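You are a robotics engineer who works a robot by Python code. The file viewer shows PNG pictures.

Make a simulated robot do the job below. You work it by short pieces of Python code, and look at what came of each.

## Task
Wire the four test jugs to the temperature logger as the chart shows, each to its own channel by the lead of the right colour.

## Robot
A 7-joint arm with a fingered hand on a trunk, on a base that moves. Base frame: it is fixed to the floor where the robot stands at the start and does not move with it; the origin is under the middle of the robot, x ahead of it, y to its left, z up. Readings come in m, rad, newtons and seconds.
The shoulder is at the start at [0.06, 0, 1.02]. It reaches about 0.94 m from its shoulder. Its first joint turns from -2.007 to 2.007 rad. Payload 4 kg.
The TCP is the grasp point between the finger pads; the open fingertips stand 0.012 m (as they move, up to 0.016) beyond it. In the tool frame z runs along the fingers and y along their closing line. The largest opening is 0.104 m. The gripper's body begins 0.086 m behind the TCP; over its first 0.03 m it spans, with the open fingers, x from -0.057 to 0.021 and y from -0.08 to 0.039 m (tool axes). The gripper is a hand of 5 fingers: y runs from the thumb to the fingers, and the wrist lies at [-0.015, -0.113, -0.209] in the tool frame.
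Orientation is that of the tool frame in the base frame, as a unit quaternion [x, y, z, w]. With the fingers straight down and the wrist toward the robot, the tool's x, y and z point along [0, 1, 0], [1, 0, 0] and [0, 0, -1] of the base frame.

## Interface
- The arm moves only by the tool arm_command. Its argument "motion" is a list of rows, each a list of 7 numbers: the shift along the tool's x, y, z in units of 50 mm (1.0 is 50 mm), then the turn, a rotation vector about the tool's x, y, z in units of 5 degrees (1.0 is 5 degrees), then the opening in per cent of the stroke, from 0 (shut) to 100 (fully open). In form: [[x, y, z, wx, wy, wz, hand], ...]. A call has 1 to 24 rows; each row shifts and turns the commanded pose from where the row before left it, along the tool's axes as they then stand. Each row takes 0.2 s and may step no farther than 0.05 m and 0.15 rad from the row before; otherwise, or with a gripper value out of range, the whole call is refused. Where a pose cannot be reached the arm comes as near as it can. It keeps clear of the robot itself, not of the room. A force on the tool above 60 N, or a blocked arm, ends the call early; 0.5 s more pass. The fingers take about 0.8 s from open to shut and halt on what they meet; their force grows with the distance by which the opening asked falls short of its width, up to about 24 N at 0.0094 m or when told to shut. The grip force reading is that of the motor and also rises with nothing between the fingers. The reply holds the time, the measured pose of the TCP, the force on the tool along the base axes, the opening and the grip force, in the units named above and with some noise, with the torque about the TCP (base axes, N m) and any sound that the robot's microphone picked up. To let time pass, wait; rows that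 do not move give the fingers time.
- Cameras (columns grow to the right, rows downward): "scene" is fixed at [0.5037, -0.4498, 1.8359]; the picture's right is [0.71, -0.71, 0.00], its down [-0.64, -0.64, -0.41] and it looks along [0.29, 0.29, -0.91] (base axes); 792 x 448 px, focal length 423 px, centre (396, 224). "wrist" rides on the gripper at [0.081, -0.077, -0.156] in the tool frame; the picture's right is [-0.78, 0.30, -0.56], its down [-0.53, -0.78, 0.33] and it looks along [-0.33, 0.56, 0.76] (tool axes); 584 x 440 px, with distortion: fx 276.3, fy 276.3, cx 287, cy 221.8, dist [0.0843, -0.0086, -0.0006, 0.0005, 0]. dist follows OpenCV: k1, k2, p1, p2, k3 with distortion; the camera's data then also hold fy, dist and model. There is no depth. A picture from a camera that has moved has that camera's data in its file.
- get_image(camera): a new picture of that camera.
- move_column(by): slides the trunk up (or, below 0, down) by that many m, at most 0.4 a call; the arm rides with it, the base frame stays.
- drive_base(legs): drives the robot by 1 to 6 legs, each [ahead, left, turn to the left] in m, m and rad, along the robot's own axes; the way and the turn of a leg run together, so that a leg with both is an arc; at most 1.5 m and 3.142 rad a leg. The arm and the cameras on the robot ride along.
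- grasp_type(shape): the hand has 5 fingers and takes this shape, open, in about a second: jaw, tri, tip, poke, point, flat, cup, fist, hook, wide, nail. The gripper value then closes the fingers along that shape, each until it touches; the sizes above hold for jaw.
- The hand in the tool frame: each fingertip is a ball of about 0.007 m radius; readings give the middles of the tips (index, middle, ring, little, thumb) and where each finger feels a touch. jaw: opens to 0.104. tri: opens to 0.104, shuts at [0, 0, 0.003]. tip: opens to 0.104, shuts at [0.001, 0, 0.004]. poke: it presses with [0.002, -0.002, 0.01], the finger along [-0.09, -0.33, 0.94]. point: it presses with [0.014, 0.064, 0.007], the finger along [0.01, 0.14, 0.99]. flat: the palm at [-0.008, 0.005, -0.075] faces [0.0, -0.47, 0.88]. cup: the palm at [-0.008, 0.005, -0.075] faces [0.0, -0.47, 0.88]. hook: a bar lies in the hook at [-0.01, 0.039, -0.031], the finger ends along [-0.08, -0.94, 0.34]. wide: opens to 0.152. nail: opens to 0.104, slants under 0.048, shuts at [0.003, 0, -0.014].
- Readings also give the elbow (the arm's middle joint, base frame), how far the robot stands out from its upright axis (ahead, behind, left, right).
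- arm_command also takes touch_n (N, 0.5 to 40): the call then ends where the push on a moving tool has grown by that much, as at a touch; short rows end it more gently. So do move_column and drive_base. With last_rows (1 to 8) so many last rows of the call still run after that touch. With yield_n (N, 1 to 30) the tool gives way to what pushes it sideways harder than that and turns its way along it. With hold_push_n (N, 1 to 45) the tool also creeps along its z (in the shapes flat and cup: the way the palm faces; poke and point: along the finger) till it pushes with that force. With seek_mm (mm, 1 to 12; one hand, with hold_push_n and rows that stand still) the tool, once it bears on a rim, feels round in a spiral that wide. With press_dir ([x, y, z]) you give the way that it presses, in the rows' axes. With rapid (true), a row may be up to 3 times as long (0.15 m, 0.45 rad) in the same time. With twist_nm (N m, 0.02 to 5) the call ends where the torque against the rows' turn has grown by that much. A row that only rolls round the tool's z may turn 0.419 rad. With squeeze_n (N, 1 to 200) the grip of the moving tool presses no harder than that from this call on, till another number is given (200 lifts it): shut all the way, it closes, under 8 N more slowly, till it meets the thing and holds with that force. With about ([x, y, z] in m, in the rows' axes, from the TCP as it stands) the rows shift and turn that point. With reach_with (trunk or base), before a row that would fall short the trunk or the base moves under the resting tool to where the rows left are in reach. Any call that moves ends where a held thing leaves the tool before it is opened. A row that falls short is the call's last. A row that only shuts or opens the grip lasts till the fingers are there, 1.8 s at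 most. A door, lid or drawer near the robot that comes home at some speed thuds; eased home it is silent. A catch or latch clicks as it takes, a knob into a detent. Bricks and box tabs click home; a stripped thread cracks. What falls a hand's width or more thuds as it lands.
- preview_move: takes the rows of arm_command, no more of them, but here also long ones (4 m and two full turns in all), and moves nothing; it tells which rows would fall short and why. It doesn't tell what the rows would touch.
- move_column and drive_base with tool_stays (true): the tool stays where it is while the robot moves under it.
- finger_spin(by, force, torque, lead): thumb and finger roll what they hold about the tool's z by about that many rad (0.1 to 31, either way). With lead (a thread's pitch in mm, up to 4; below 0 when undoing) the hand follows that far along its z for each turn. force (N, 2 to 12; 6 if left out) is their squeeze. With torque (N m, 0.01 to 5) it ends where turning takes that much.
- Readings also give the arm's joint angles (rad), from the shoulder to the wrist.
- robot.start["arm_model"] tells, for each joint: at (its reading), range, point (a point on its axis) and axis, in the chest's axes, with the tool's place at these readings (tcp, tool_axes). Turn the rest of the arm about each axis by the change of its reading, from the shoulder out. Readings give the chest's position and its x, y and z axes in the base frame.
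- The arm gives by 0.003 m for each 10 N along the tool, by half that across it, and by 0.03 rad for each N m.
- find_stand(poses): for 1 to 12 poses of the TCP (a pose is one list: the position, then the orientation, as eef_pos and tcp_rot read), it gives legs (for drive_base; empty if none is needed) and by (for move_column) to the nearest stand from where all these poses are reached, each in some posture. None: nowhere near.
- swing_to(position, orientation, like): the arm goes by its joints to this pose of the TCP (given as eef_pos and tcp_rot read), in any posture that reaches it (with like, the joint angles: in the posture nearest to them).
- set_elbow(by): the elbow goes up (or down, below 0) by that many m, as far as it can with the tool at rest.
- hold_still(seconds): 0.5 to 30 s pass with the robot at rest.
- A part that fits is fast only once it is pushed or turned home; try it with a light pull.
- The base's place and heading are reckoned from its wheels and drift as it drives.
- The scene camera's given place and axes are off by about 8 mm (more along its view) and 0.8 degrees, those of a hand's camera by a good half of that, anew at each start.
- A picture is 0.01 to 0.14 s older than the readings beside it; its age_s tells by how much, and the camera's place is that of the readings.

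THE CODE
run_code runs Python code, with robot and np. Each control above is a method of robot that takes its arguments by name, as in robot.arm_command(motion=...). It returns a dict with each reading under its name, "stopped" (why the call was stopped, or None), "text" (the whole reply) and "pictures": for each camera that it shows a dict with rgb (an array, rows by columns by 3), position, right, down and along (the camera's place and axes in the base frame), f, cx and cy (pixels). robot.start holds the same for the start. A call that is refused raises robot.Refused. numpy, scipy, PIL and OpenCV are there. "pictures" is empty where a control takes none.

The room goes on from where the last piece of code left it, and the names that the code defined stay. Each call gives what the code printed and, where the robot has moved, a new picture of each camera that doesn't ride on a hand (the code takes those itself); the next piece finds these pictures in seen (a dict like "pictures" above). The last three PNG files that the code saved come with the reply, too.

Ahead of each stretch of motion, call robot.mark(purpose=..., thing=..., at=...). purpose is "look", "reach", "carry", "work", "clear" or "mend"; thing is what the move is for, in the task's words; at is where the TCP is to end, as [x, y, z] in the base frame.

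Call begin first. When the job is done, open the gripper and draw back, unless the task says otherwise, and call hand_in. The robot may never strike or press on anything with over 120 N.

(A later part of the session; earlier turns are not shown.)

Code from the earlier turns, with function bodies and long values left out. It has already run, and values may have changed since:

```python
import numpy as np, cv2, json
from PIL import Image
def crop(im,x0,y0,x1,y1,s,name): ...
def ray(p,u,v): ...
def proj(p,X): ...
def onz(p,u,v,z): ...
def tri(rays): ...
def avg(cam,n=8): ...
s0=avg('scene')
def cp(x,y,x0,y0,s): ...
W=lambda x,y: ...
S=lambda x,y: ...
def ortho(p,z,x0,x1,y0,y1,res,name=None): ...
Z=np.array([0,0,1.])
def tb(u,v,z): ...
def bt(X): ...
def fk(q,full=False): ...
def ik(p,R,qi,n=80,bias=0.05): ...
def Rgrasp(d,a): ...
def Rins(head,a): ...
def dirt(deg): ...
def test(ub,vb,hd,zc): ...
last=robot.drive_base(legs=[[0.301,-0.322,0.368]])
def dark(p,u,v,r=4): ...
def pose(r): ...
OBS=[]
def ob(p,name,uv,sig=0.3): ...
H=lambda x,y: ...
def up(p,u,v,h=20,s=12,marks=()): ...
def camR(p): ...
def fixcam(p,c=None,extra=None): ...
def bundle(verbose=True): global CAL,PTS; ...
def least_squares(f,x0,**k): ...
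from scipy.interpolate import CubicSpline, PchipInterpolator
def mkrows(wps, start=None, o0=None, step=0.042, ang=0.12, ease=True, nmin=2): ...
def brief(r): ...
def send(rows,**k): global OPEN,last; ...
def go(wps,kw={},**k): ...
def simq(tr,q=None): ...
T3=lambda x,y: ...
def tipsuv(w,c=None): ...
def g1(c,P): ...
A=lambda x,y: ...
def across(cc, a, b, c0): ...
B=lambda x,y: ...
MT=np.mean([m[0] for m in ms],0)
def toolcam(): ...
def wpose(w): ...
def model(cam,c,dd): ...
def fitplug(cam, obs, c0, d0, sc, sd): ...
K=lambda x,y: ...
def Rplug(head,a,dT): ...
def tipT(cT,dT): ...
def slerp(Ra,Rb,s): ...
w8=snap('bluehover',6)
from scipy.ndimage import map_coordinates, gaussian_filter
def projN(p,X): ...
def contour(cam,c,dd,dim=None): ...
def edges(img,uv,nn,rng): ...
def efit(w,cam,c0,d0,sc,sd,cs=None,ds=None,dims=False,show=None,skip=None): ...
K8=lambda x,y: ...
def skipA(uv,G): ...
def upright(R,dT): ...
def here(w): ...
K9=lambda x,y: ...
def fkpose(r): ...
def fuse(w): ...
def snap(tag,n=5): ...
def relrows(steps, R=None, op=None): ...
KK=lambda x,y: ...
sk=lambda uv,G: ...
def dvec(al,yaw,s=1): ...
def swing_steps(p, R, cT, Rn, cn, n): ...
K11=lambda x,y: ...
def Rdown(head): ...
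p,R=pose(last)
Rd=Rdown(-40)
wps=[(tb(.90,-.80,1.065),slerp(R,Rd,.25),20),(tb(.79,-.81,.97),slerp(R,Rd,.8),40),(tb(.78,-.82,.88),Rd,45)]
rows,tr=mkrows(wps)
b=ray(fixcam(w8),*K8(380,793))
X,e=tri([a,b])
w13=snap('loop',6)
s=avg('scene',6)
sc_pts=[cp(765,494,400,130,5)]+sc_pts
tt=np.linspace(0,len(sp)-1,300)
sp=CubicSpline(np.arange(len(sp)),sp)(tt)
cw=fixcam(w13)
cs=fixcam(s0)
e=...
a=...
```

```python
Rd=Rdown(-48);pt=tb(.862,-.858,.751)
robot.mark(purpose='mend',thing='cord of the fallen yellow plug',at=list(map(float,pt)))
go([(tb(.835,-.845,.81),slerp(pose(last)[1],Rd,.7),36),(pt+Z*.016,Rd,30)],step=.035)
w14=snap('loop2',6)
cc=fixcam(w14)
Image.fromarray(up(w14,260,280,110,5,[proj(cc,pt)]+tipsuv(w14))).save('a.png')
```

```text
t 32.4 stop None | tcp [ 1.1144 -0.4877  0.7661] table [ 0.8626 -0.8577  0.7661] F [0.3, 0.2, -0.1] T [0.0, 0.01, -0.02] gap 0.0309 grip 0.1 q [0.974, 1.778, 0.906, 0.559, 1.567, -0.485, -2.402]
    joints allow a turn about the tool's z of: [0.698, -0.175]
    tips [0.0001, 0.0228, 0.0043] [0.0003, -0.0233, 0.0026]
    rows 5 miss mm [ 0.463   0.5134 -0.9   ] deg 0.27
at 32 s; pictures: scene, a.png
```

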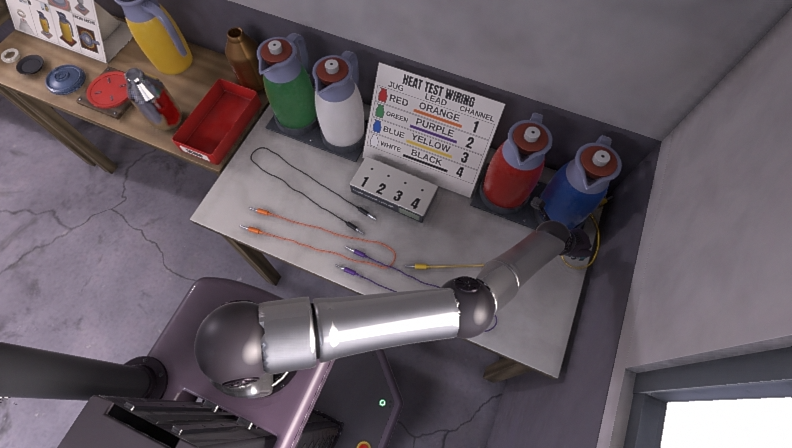

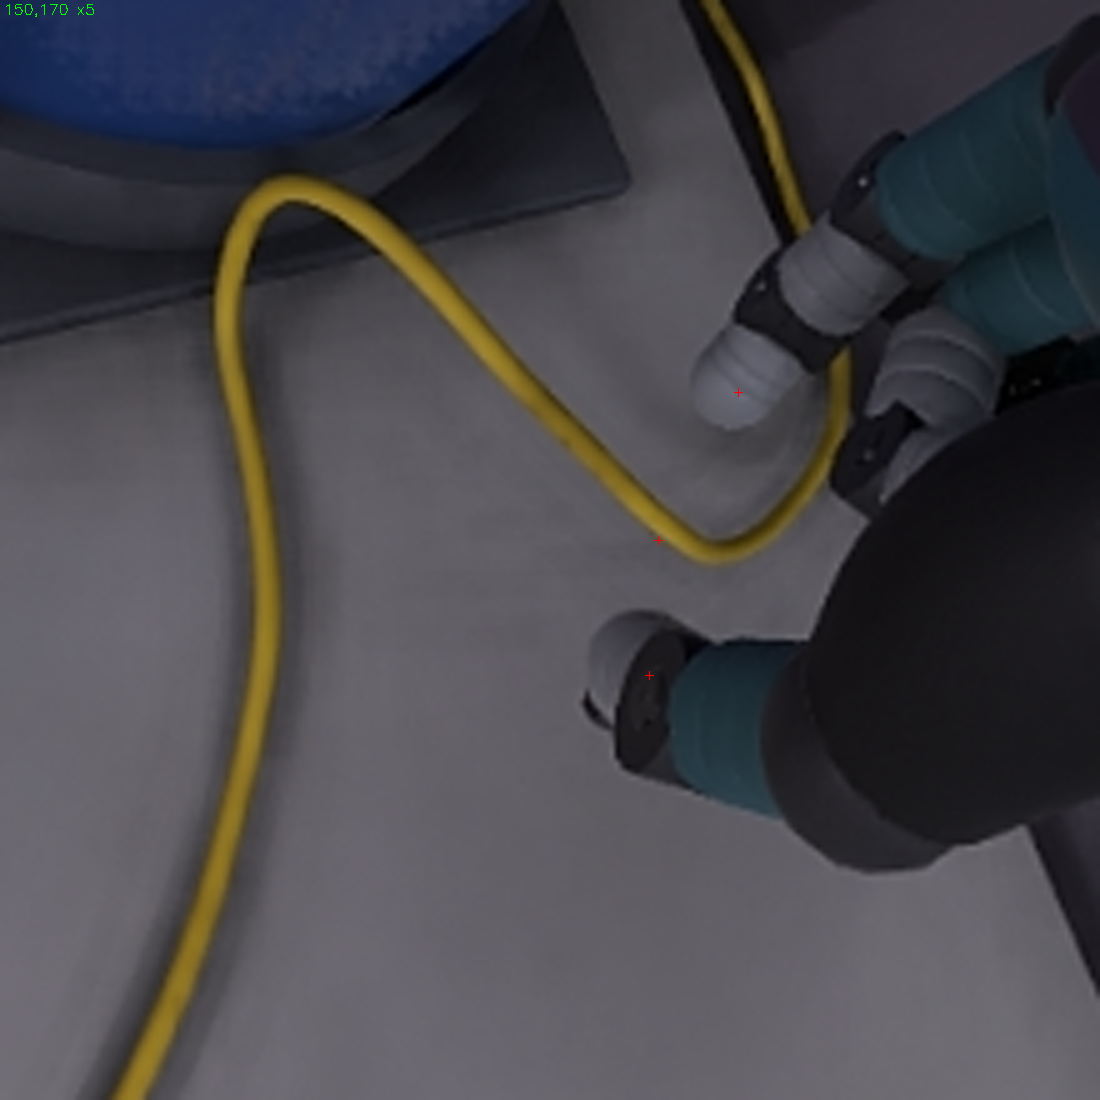

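```python
def curve(pts,n=300):
    a=np.array(pts);t=np.r_[0,np.cumsum(np.linalg.norm(np.diff(a,axis=0),axis=1))];return CubicSpline(t,a)(np.linspace(0,t[-1],n))
K14=lambda x,y:cp(x,y,150,170,5)
c13=curve([T3(*a) for a in[(567,590),(575,540),(593,520),(625,540),(660,590),(700,645),(735,685),(765,697),(805,685),(828,640)]])
cc=fixcam(w14);yel=w14['rgb'].astype(float);yel=(yel[...,0]+yel[...,1])/2-yel[...,2]
def width(a,n):
    ts=np.arange(-8,8,.1);v=map_coordinates(yel,[a[1]+ts*n[1],a[0]+ts*n[0]],order=1);v-=np.median(np.r_[v[:15],v[-15:]]);return (v>v.max()/2).sum()*.1
for a,n in [((290,187),(0,1)),((370,225),(.6,-.8)),((470,332),(.74,-.67)),((560,425),(.72,-.69)),((620,487),(.72,-.69)),((670,530),(.65,-.76)),((720,552),(0,1)),((780,525),(.7,.7))]:
    rw=ray(cc,*K14(*a));out=[]
    for cam,cv_ in((cs,sp),(cw,c13)):
        res=[tri([rw,ray(cam,*u)]) for u in cv_];e=np.array([r[1][0] for r in res])
        out.append([np.round(bt(res[i][0]),3) for i in range(len(e)) if e[i]<.0015 and e[i]<=e[max(i-1,0)] and e[i]<=e[min(i+1,len(e)-1)] and .69<res[i][0][2]<.8])
    print(a,'w',round(width(K14(*a),n),1),'scene',out[0],'wrist',out[1])
for a,n in[((265,620),(1,0)),((215,880),(.96,.27))]:
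    X=onz(cc,*K14(*a),.7035);print(width(K14(*a),n),np.linalg.norm(X-cc['position']),(X-cc['position'])@cc['along'])
print((pt-cc['position'])@cc['along'])
```

```text
(290, 187) w 4.9 scene [array([ 0.93 , -0.828,  0.737])] wrist [array([ 0.932, -0.829,  0.736])]
(370, 225) w 5.3 scene [] wrist [array([ 0.92 , -0.834,  0.747])]
(470, 332) w 5.2 scene [array([ 0.899, -0.835,  0.76 ])] wrist [array([ 0.896, -0.824,  0.78 ])]
(560, 425) w 5.1 scene [array([ 0.883, -0.843,  0.761])] wrist [array([ 0.885, -0.871,  0.716])]
(620, 487) w 4.8 scene [array([ 0.871, -0.847,  0.763])] wrist [array([ 0.871, -0.884,  0.707])]
(670, 530) w 4.7 scene [array([ 0.864, -0.848,  0.769]), array([ 0.86 , -0.898,  0.698])] wrist [array([ 0.861, -0.884,  0.717])]
(720, 552) w 4.2 scene [array([ 0.86 , -0.841,  0.788]), array([ 0.853, -0.898,  0.71 ])] wrist [array([ 0.854, -0.89 ,  0.721])]
(780, 525) w 4.2 scene [array([ 0.852, -0.915,  0.709])] wrist [array([ 0.853, -0.911,  0.714])]
5.0 0.23607566273216343 0.21947361683309025
5.2 0.23266087219970114 0.20381457723089844
0.20837585432361647
at 32 s; pictures: none, as the robot has not moved
```

```python
def cordrange(w,pts,chan,D=None):
    cc=fixcam(w);cv_=curve(pts,120);tg=np.gradient(cv_,axis=0);tg/=np.linalg.norm(tg,axis=1)[:,None];out=[]
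    for a,t in zip(cv_,tg):
        n=np.array([-t[1],t[0]]);ts=np.arange(-7,7,.05);v=map_coordinates(chan,[a[1]+ts*n[1],a[0]+ts*n[0]],order=3);v-=np.median(np.r_[v[:20],v[-20:]])
        m=ts[v>np.percentile(v,88)/2];d1=ray(cc,*(a+m[0]*n))[1];d2=ray(cc,*(a+m[-1]*n))[1];dm=(d1+d2)/2
        tt_=ray(cc,*(a+t))[1]-ray(cc,*(a-t))[1];tt_/=np.linalg.norm(tt_);e=d1-d2;e-=tt_*(e@tt_)
        out.append(np.r_[dm/np.linalg.norm(dm),np.linalg.norm(e)])
    return cc['position'],np.array(out)
g=w14['rgb'].astype(float);ch=((g[...,0]+g[...,1])/2-g[...,2])/(g.sum(2)+30)
o,r_=cordrange(w14,[K14(*a) for a in[(258,500),(265,620),(248,760),(215,880),(170,1010)]],ch)
Dd=np.median((.703-o[2])/r_[:,2]*r_[:,3]);print(Dd)
o,r_=cordrange(w14,[K14(*a) for a in[(330,198),(370,225),(470,332),(560,425),(620,487),(670,530),(720,552),(780,525),(825,460)]],ch)
for i in range(0,110,10):
    k=r_[i:i+11].mean(0);print(np.round(bt(o+r_[i+5,:3]*Dd/k[3]),3))
```

```text
0.004287657368482087
[ 0.912 -0.813  0.784]
[ 0.909 -0.822  0.774]
[ 0.907 -0.835  0.757]
[ 0.9   -0.841  0.753]
[ 0.894 -0.85   0.743]
[ 0.886 -0.859  0.735]
[ 0.878 -0.865  0.732]
[ 0.869 -0.87   0.732]
[ 0.86  -0.88   0.724]
[ 0.851 -0.912  0.694]
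[ 0.851 -0.934  0.684]
at 32 s; pictures: none, as the robot has not moved
```

```python
pt=tb(.870,-.869,.728)
rows,tr=mkrows([(pt+Z*.018,Rd,30),(pt,Rd,24)],step=.015);print(robot.preview_move(motion=rows)['text'])
send(rows)
w15=snap('loop3',4)
send([[0,0,0,0,0,0,0]],squeeze_n=12)
w16=snap('loop4',4)
Image.fromarray(np.hstack([up(w15,280,280,70,6),up(w16,280,280,70,6)])).save('a.png')
```

```text
would fall short: row 3 (row 3: the arm would meet the robot's body; short by 0.012 m and 0.0 rad; the last pose is in reach with the trunk moved by -0.05 m; with reach_with the robot looks for a place from which the rows are in reach)
fingertips at the last pose, as now bent (base frame): [[1.146, -0.506, 0.725], [1.118, -0.501, 0.776], [1.108, -0.514, 0.784], [1.102, -0.524, 0.791], [1.104, -0.484, 0.726]]
t 33.5 stop None | tcp [ 1.1252 -0.4947  0.7425] table [ 0.8702 -0.8681  0.7425] F [-0.7, 0.5, 0.2] T [0.0, -0.01, 0.01] gap 0.0272 grip 0.1 q [0.871, 1.902, 1.04, 0.271, 1.7, -0.494, -2.686]
    out of reach, approached as far as the arm can: row 3 (row 3: the arm would meet the robot's body; short by 0.014 m and 0.0 rad)
    joints allow a turn about the tool's z of: [0.175, 0.0]
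    tips [0.0, 0.0206, 0.0043] [-0.0002, -0.0199, 0.003]
t 35.3 stop None | tcp [ 1.1252 -0.4948  0.7424] table [ 0.8701 -0.8682  0.7424] F [-0.2, 0.3, 0.1] T [0.02, 0.03, -0.01] gap 0.0 grip 11.3 q [0.871, 1.904, 1.042, 0.269, 1.7, -0.494, -2.686]
    mean force: [0.09, -0.03, -0.15]
    joints allow a turn about the tool's z of: [0.175, 0.0]
    tips [0.0011, 0.0083, 0.0052] [-0.0001, -0.0073, 0.0038]
at 35 s; pictures: scene, a.png
```

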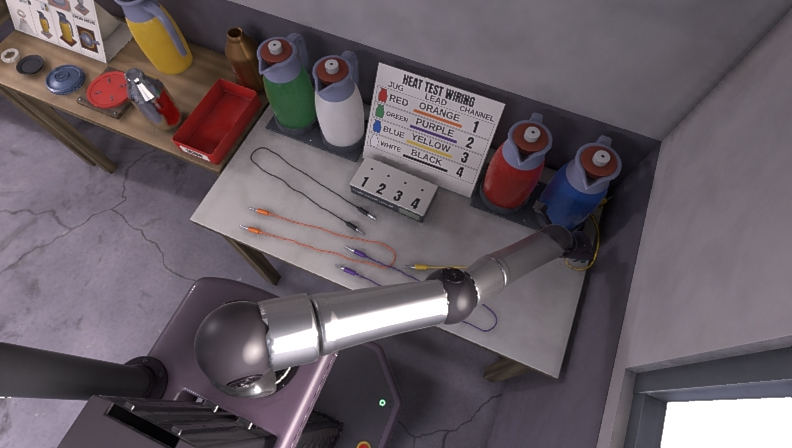

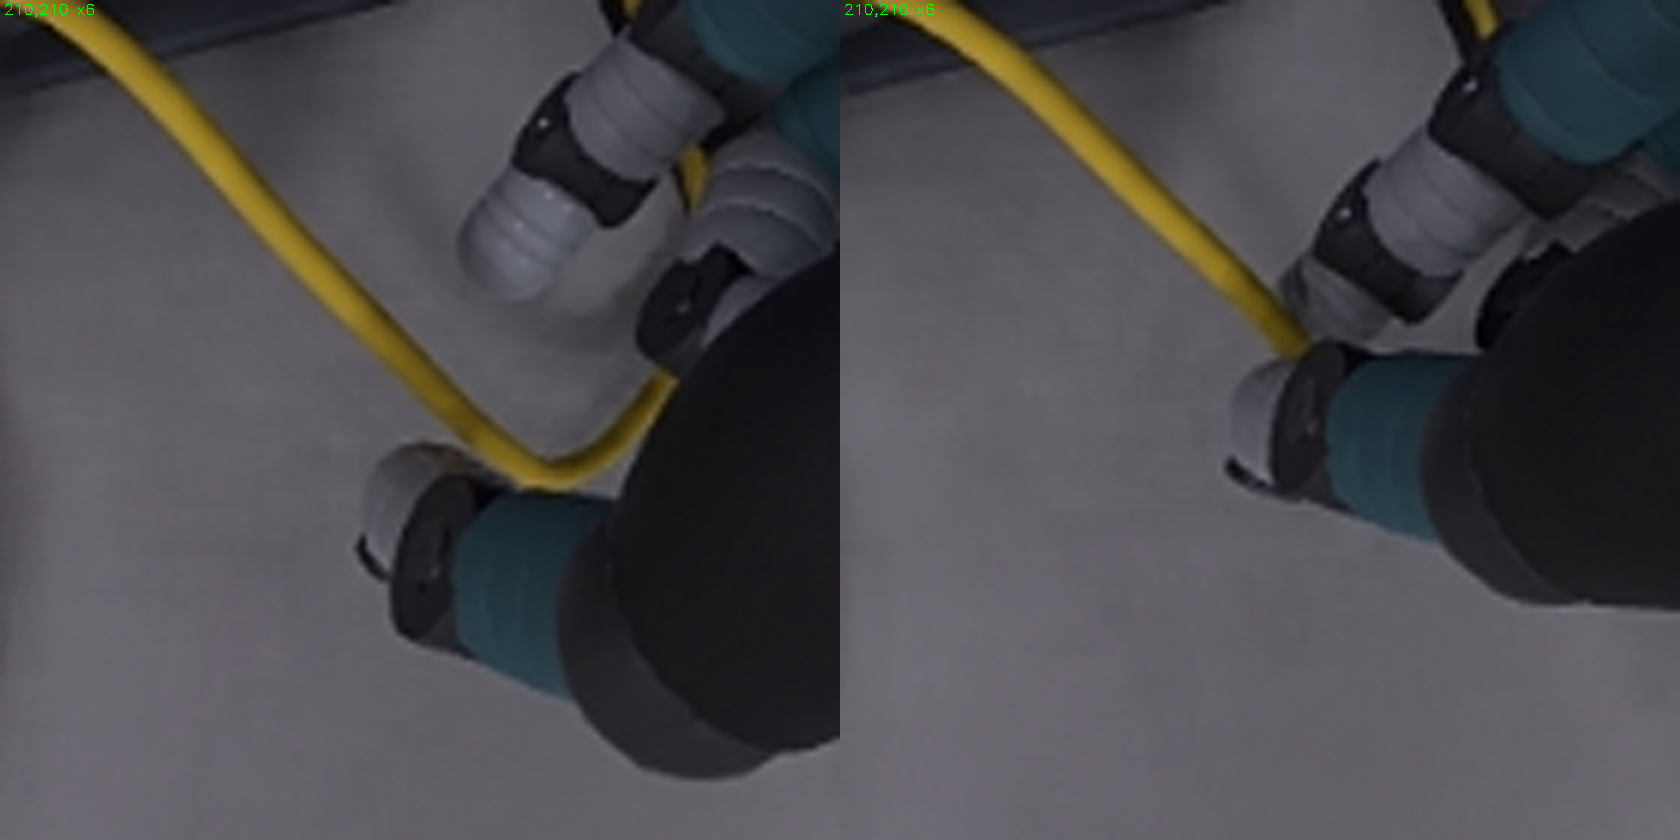

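```python
robot.mark(purpose='mend',thing='fallen yellow plug, drawn out by its cord',at=list(map(float,tb(.79,-.62,1.1))))
go([(tb(.862,-.868,.77),Rd,0),(tb(.84,-.865,.83),Rd,0)],step=.025)
w17=snap('loop5',4)
crop(np.clip(w17['rgb']*1.4,0,255).astype(np.uint8),0,0,584,440,2,'a.png')
```

```text
t 36.8 stop None | tcp [ 1.0958 -0.5031  0.8318] table [ 0.8397 -0.8653  0.8318] F [-1.3, -0.4, -0.2] T [-0.03, -0.01, 0.01] gap 0.0 grip 12.4 q [1.091, 1.595, 0.874, 0.819, 1.522, -0.541, -2.283]
    joints allow a turn about the tool's z of: [1.047, -0.175]
    tips [0.0026, 0.0052, 0.0049] [0.0007, -0.0073, 0.0039]
    rows 5 miss mm [-0.1572 -0.4046  1.8   ] deg 0.45
at 37 s; pictures: scene, a.png
```

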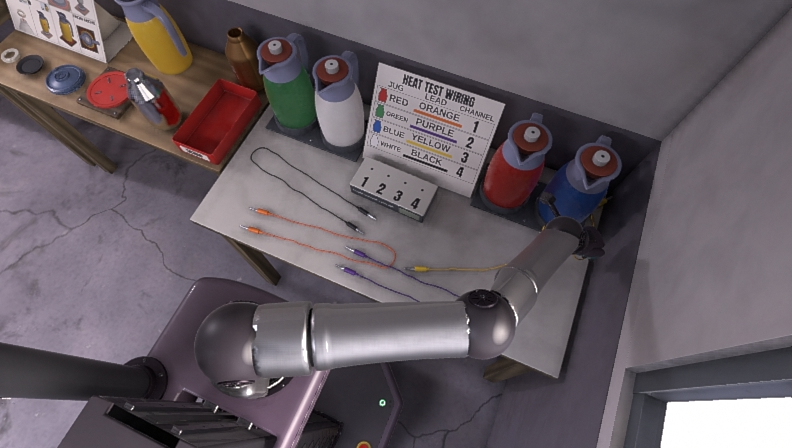

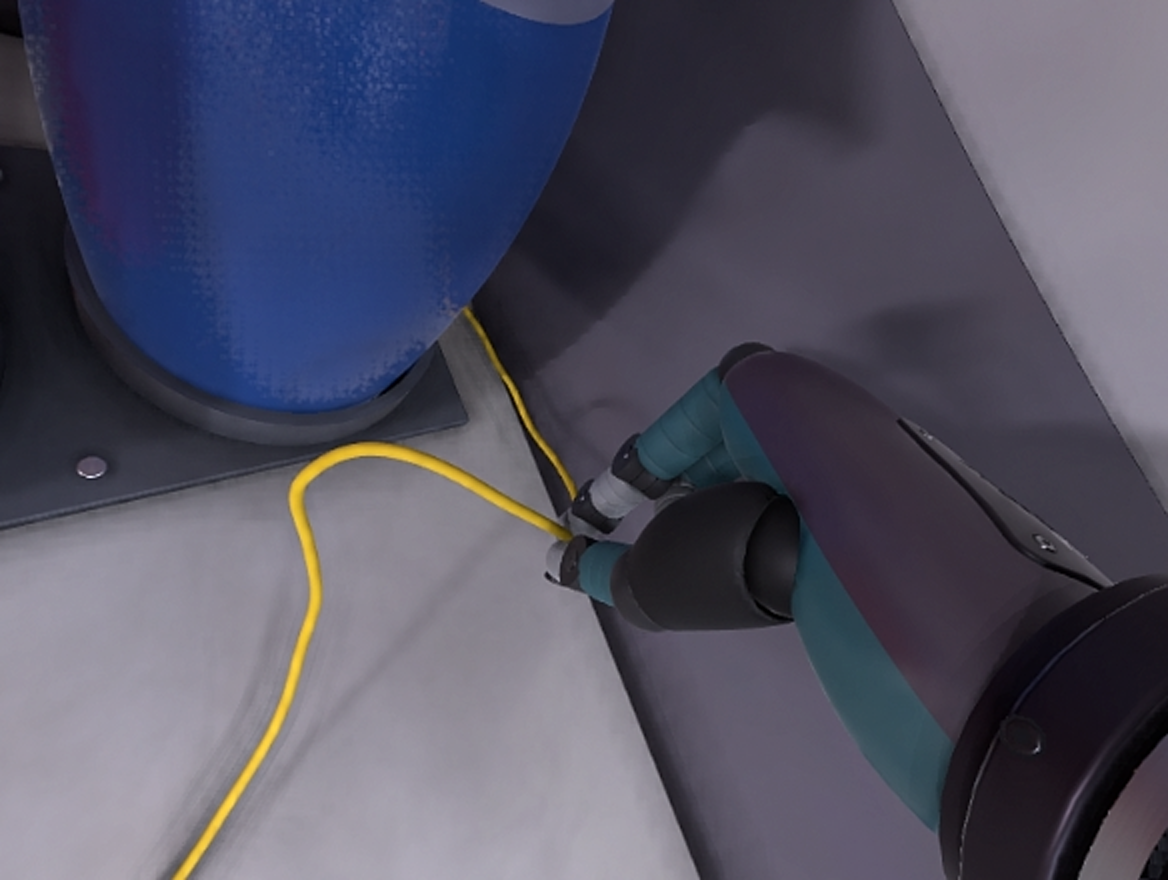

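```python
wps=[(tb(.78,-.855,.93),Rdown(-42),0),(tb(.735,-.81,1.01),Rdown(-34),0),(tb(.735,-.68,1.06),Rdown(-20),0)]
rows,tr=mkrows(wps,step=.025);t=robot.preview_move(motion=rows)['text'];print(len(rows),t)
if t.startswith('every'): send(rows)
w18=snap('loop6',4)
crop(np.clip(w18['rgb']*1.4,0,255).astype(np.uint8),0,0,584,440,2,'a.png')
s=avg('scene',4);crop(s['rgb'],380,130,660,330,5,'b.png')
```

```text
15 every row is in reach
fingertips at the last pose, as now bent (base frame): [[0.936, -0.365, 1.054], [0.929, -0.376, 1.118], [0.927, -0.393, 1.124], [0.926, -0.405, 1.129], [0.924, -0.367, 1.055]]
t 40.2 stop None | tcp [ 0.9304 -0.37    1.0577] table [ 0.7336 -0.6814  1.0577] F [0.1, 1.2, -0.7] T [-0.03, 0.02, 0.02] gap 0.0 grip 12.0 q [1.585, 0.977, 1.208, 1.817, 1.702, -0.557, -2.501]
    joints allow a turn about the tool's z of: [6.283, -0.175]
    tips [0.0026, 0.0052, 0.0049] [0.0018, -0.0068, 0.0036]
at 40 s; pictures: scene, a.png, b.png
```

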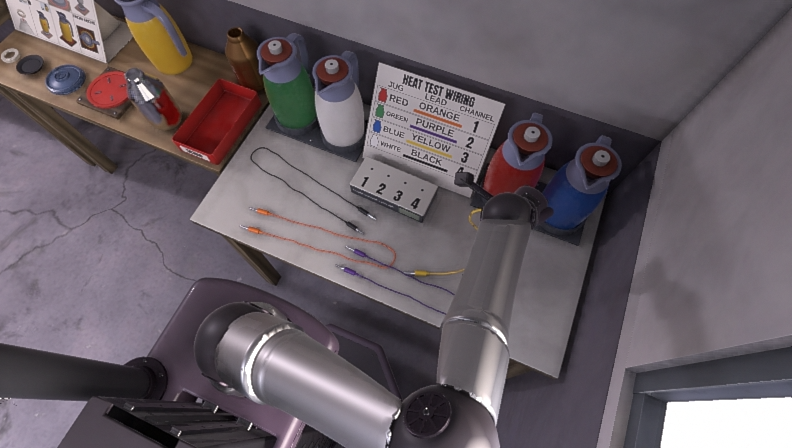

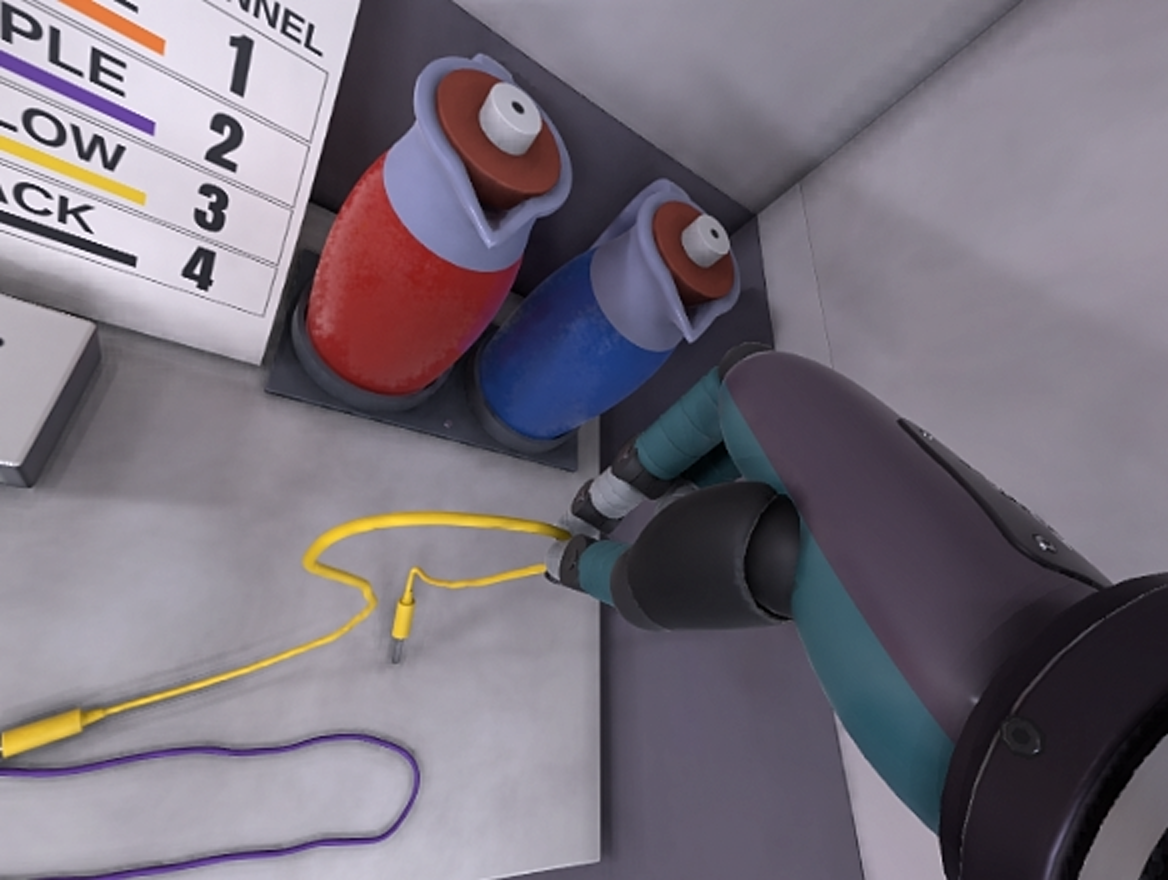

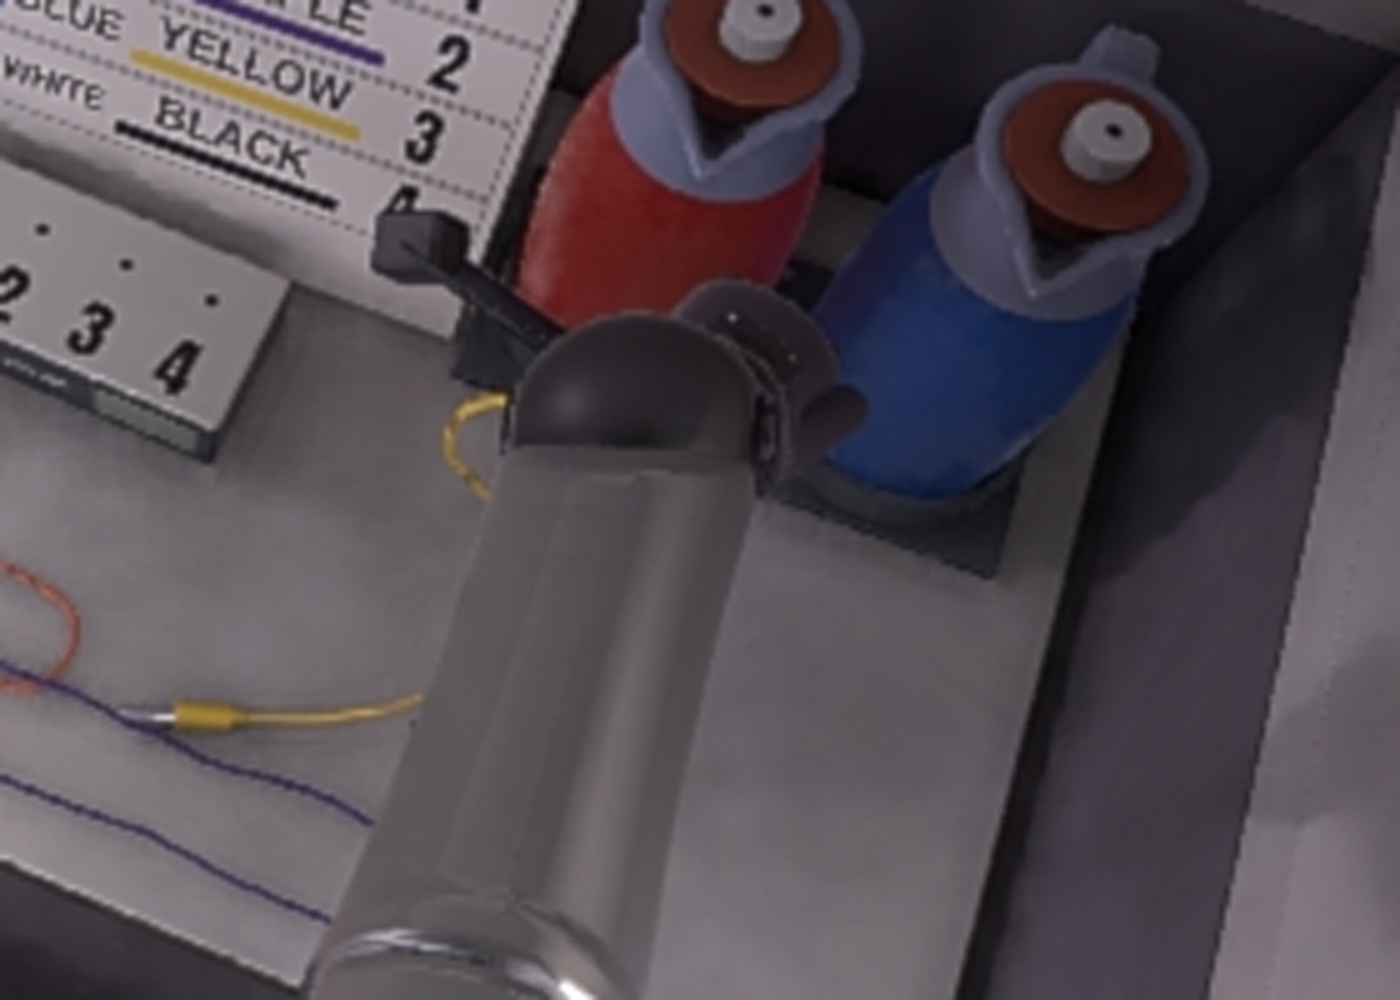

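```python
ob(w18,'red',dark(w18,*H(517,107),r=4));ob(w18,'blue',dark(w18,*H(715,234),r=3))
Image.fromarray(np.hstack([up(o[0],*o[2],10,12,[o[2]]) for o in OBS[-2:]])).save('c.png')
wps=[(tb(.785,-.615,1.065),Rdown(-20),0),(tb(.80,-.63,1.02),Rdown(-20),0),(tb(.815,-.72,.93),Rdown(-25),0),(tb(.82,-.83,.83),Rdown(-35),0)]
rows,tr=mkrows(wps,step=.022);t=robot.preview_move(motion=rows[:24])['text'];print(len(rows),t)
if t.startswith('every'): send(rows)
w19=snap('loop7',4)
crop(np.clip(w19['rgb']*1.4,0,255).astype(np.uint8),0,0,584,440,2,'a.png')
s=avg('scene',4);crop(s['rgb'],380,130,660,330,5,'b.png')
```

```text
21 every row is in reach
fingertips at the last pose, as now bent (base frame): [[1.07, -0.473, 0.826], [1.061, -0.482, 0.89], [1.055, -0.498, 0.897], [1.05, -0.51, 0.901], [1.058, -0.471, 0.827]]
t 45.4 stop None | tcp [ 1.0649 -0.4731  0.8313] table [ 0.8217 -0.8262  0.8313] F [-0.3, 0.4, -0.3] T [0.01, -0.02, 0.01] gap 0.0 grip 12.0 q [1.201, 1.55, 0.883, 1.035, 1.504, -0.433, -2.429]
    joints allow a turn about the tool's z of: [1.571, 0.0]
    tips [0.0026, 0.0052, 0.0049] [0.0018, -0.0068, 0.0036]
at 45 s; pictures: scene, c.png, a.png, b.png
```

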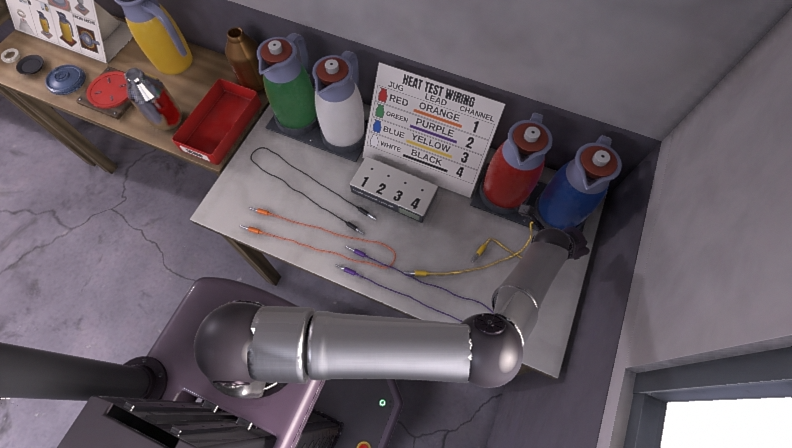

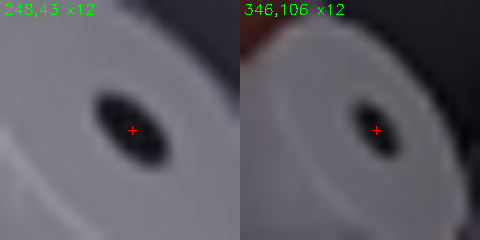

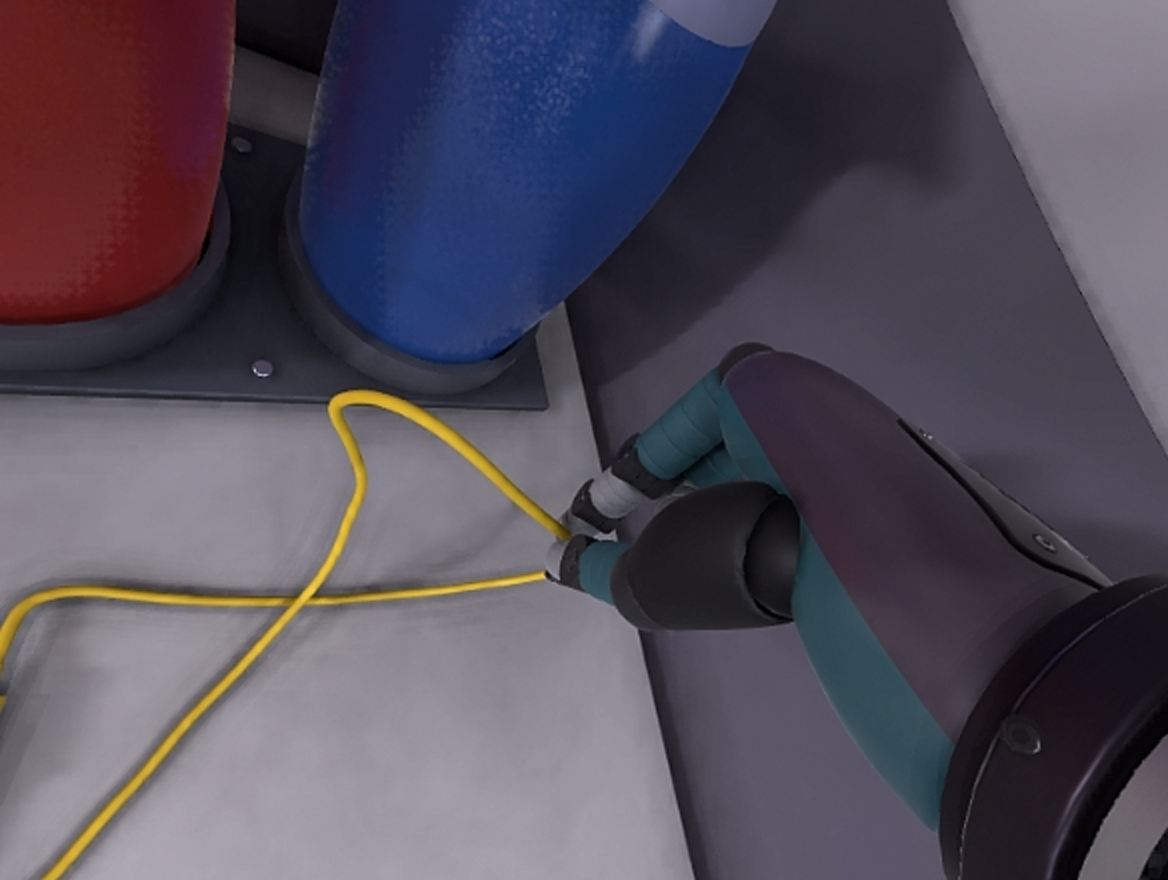

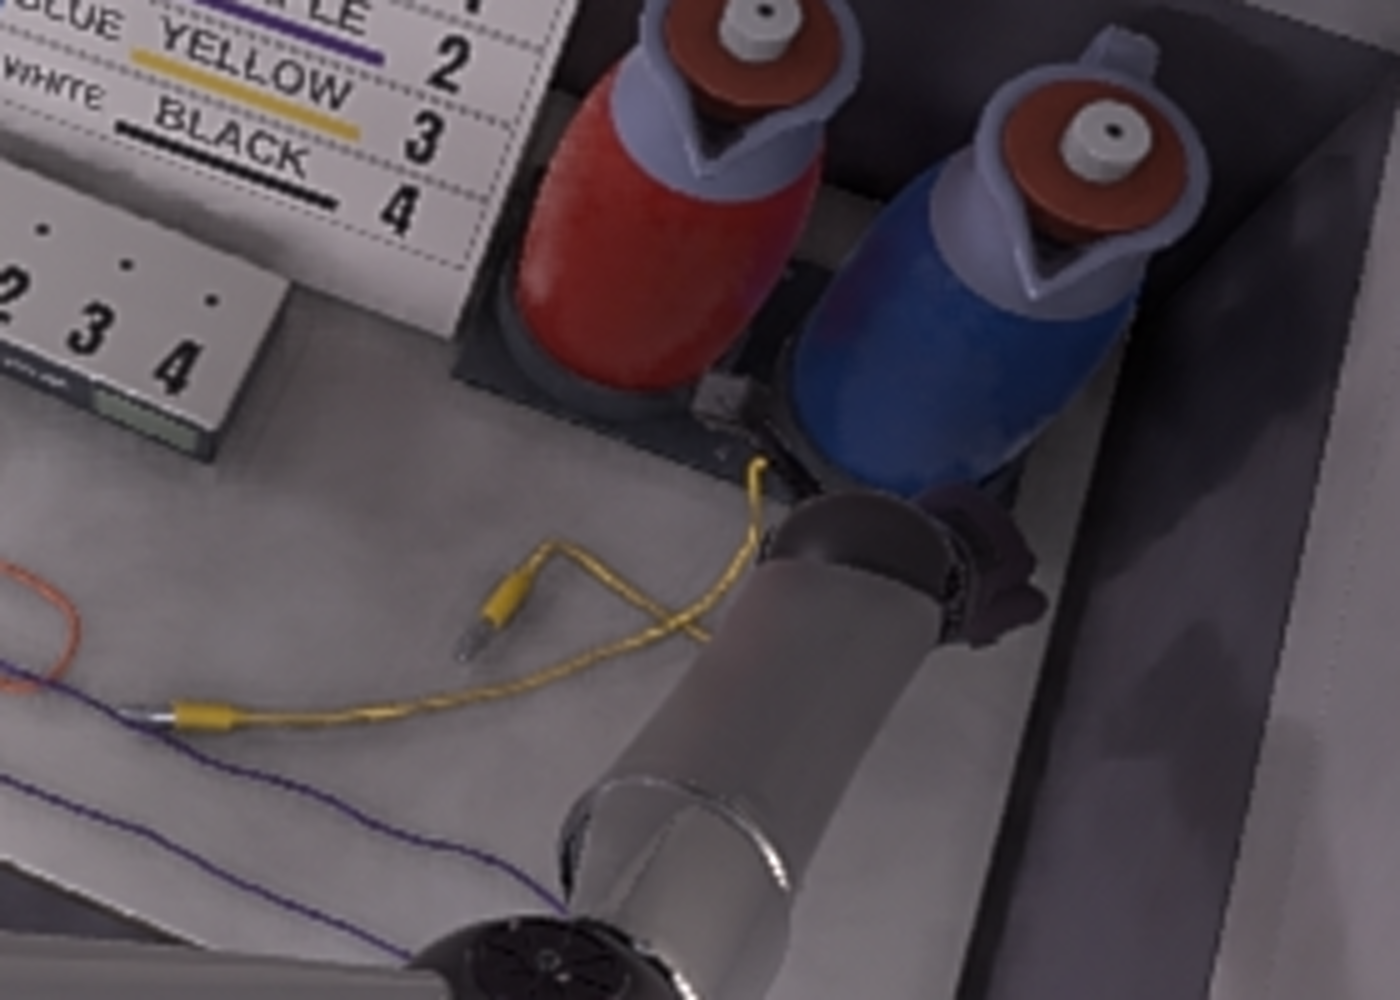

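```python
wps=[(tb(.75,-.885,.79),Rdown(-35),0)]
rows,tr=mkrows(wps,step=.022);t=robot.preview_move(motion=rows[:24])['text'];print(len(rows),t)
if t.startswith('every'): send(rows)
w20=snap('loop8',4)
crop(np.clip(w20['rgb']*1.4,0,255).astype(np.uint8),0,0,584,440,2,'a.png')
s=avg('scene',4);crop(s['rgb'],380,130,660,330,5,'b.png')
```

```text
6 every row is in reach
fingertips at the last pose, as now bent (base frame): [[1.025, -0.554, 0.784], [1.015, -0.563, 0.848], [1.009, -0.579, 0.855], [1.004, -0.59, 0.859], [1.013, -0.552, 0.785]]
t 47.0 stop None | tcp [ 1.0182 -0.5556  0.7885] table [ 0.7484 -0.8862  0.7885] F [0.8, 0.5, 0.1] T [0.0, -0.01, 0.01] gap 0.0 grip 12.1 q [1.358, 1.655, 0.911, 0.972, 1.611, -0.36, -2.73]
    joints allow a turn about the tool's z of: [0.0, 0.0]
    tips [0.0026, 0.0052, 0.0049] [0.0018, -0.0068, 0.0036]
at 47 s; pictures: scene, a.png, b.png
```

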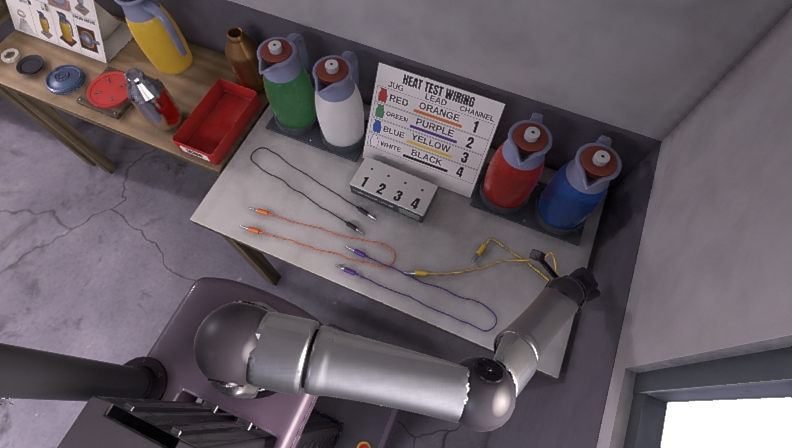

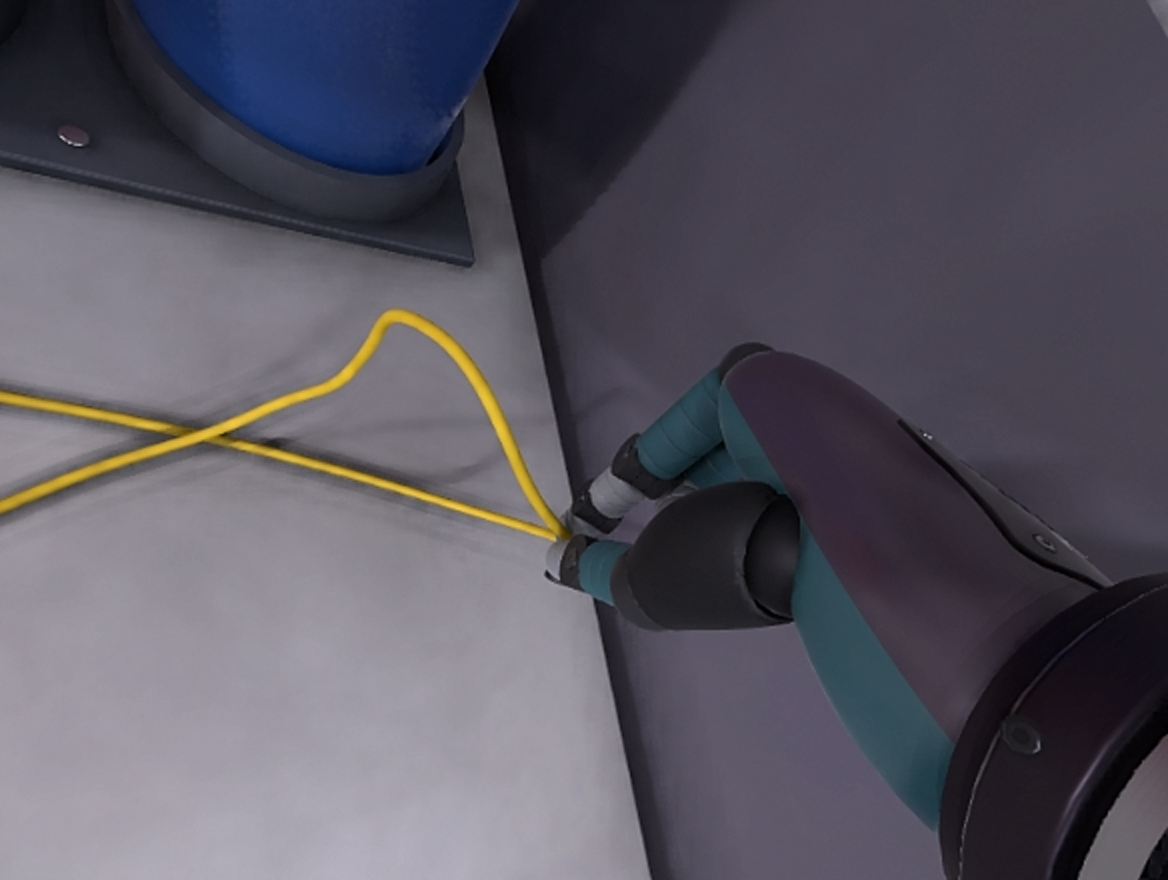

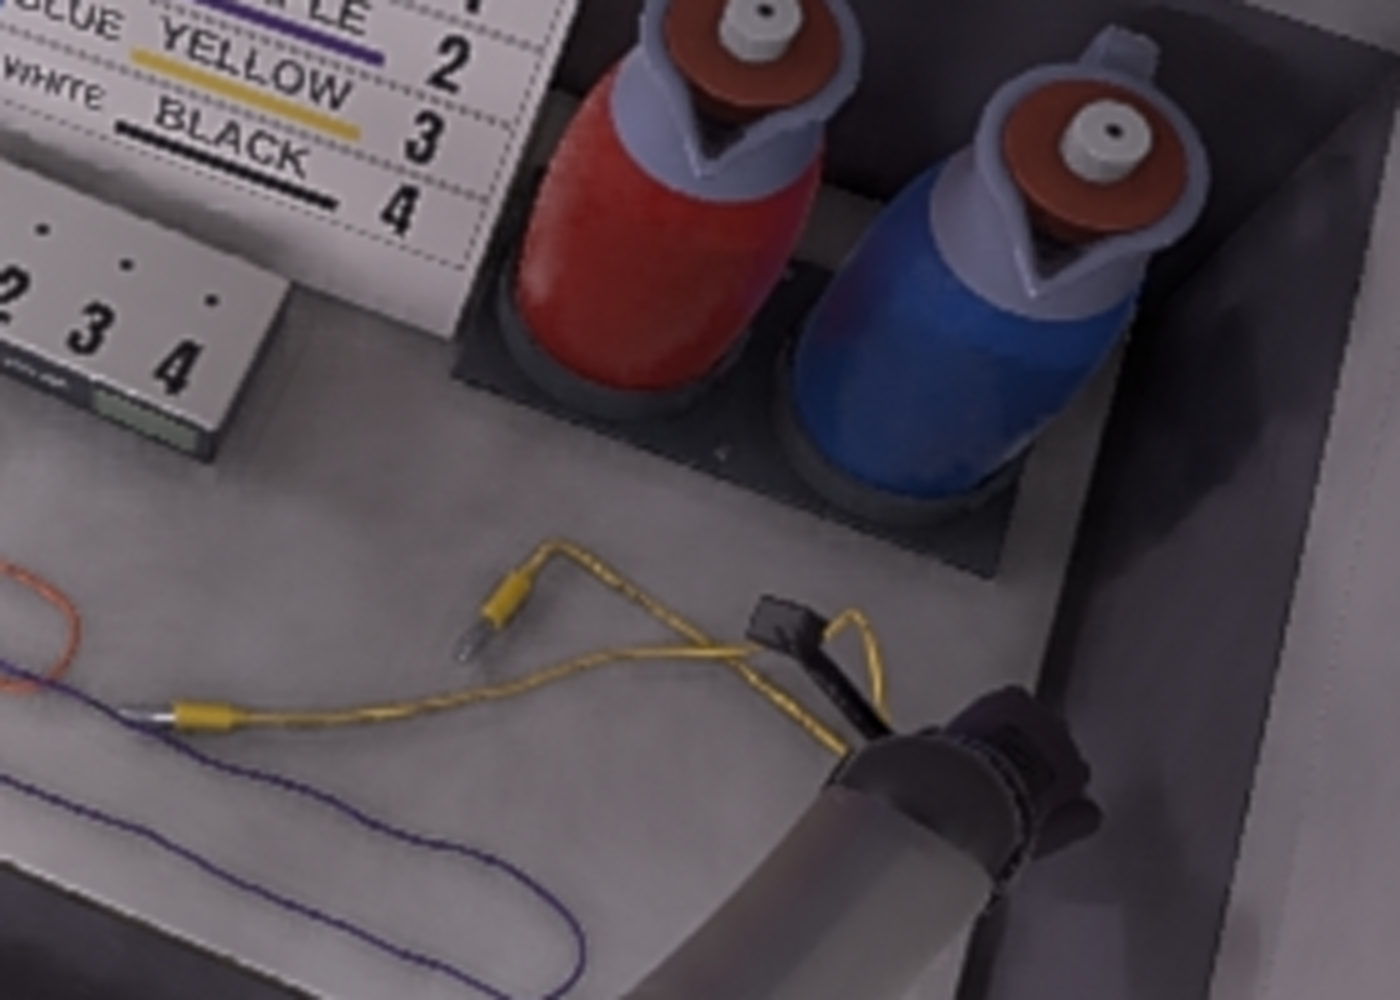

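```python
wps=[(tb(.59,-.855,.94),Rdown(-62),0)]
rows,tr=mkrows(wps,step=.026);t=robot.preview_move(motion=rows[:24])['text'];print(len(rows),t)
if t.startswith('every'): send(rows)
print(bt(last['elbow']))
w21=snap('loop9',4)
crop(np.clip(w21['rgb']*1.4,0,255).astype(np.uint8),0,0,584,440,2,'a.png')
s=avg('scene',4);crop(s['rgb'],380,150,660,350,5,'b.png')
```

```text
9 every row is in reach
fingertips at the last pose, as now bent (base frame): [[0.866, -0.586, 0.935], [0.853, -0.59, 0.999], [0.84, -0.601, 1.006], [0.831, -0.609, 1.01], [0.856, -0.579, 0.936]]
t 49.9 stop None | tcp [ 0.8603 -0.5867  0.9408] table [ 0.5899 -0.8581  0.9408] F [0.4, 0.3, 0.5] T [-0.01, -0.03, 0.04] gap 0.0 grip 12.3 q [1.726, 1.136, 0.901, 1.712, 1.161, -0.581, -1.719]
    joints allow a turn about the tool's z of: [5.934, -0.349]
    tips [0.0026, 0.0052, 0.0049] [0.0007, -0.0072, 0.004]
[ 0.2603 -0.6782  1.3674]
at 50 s; pictures: scene, a.png, b.png
```

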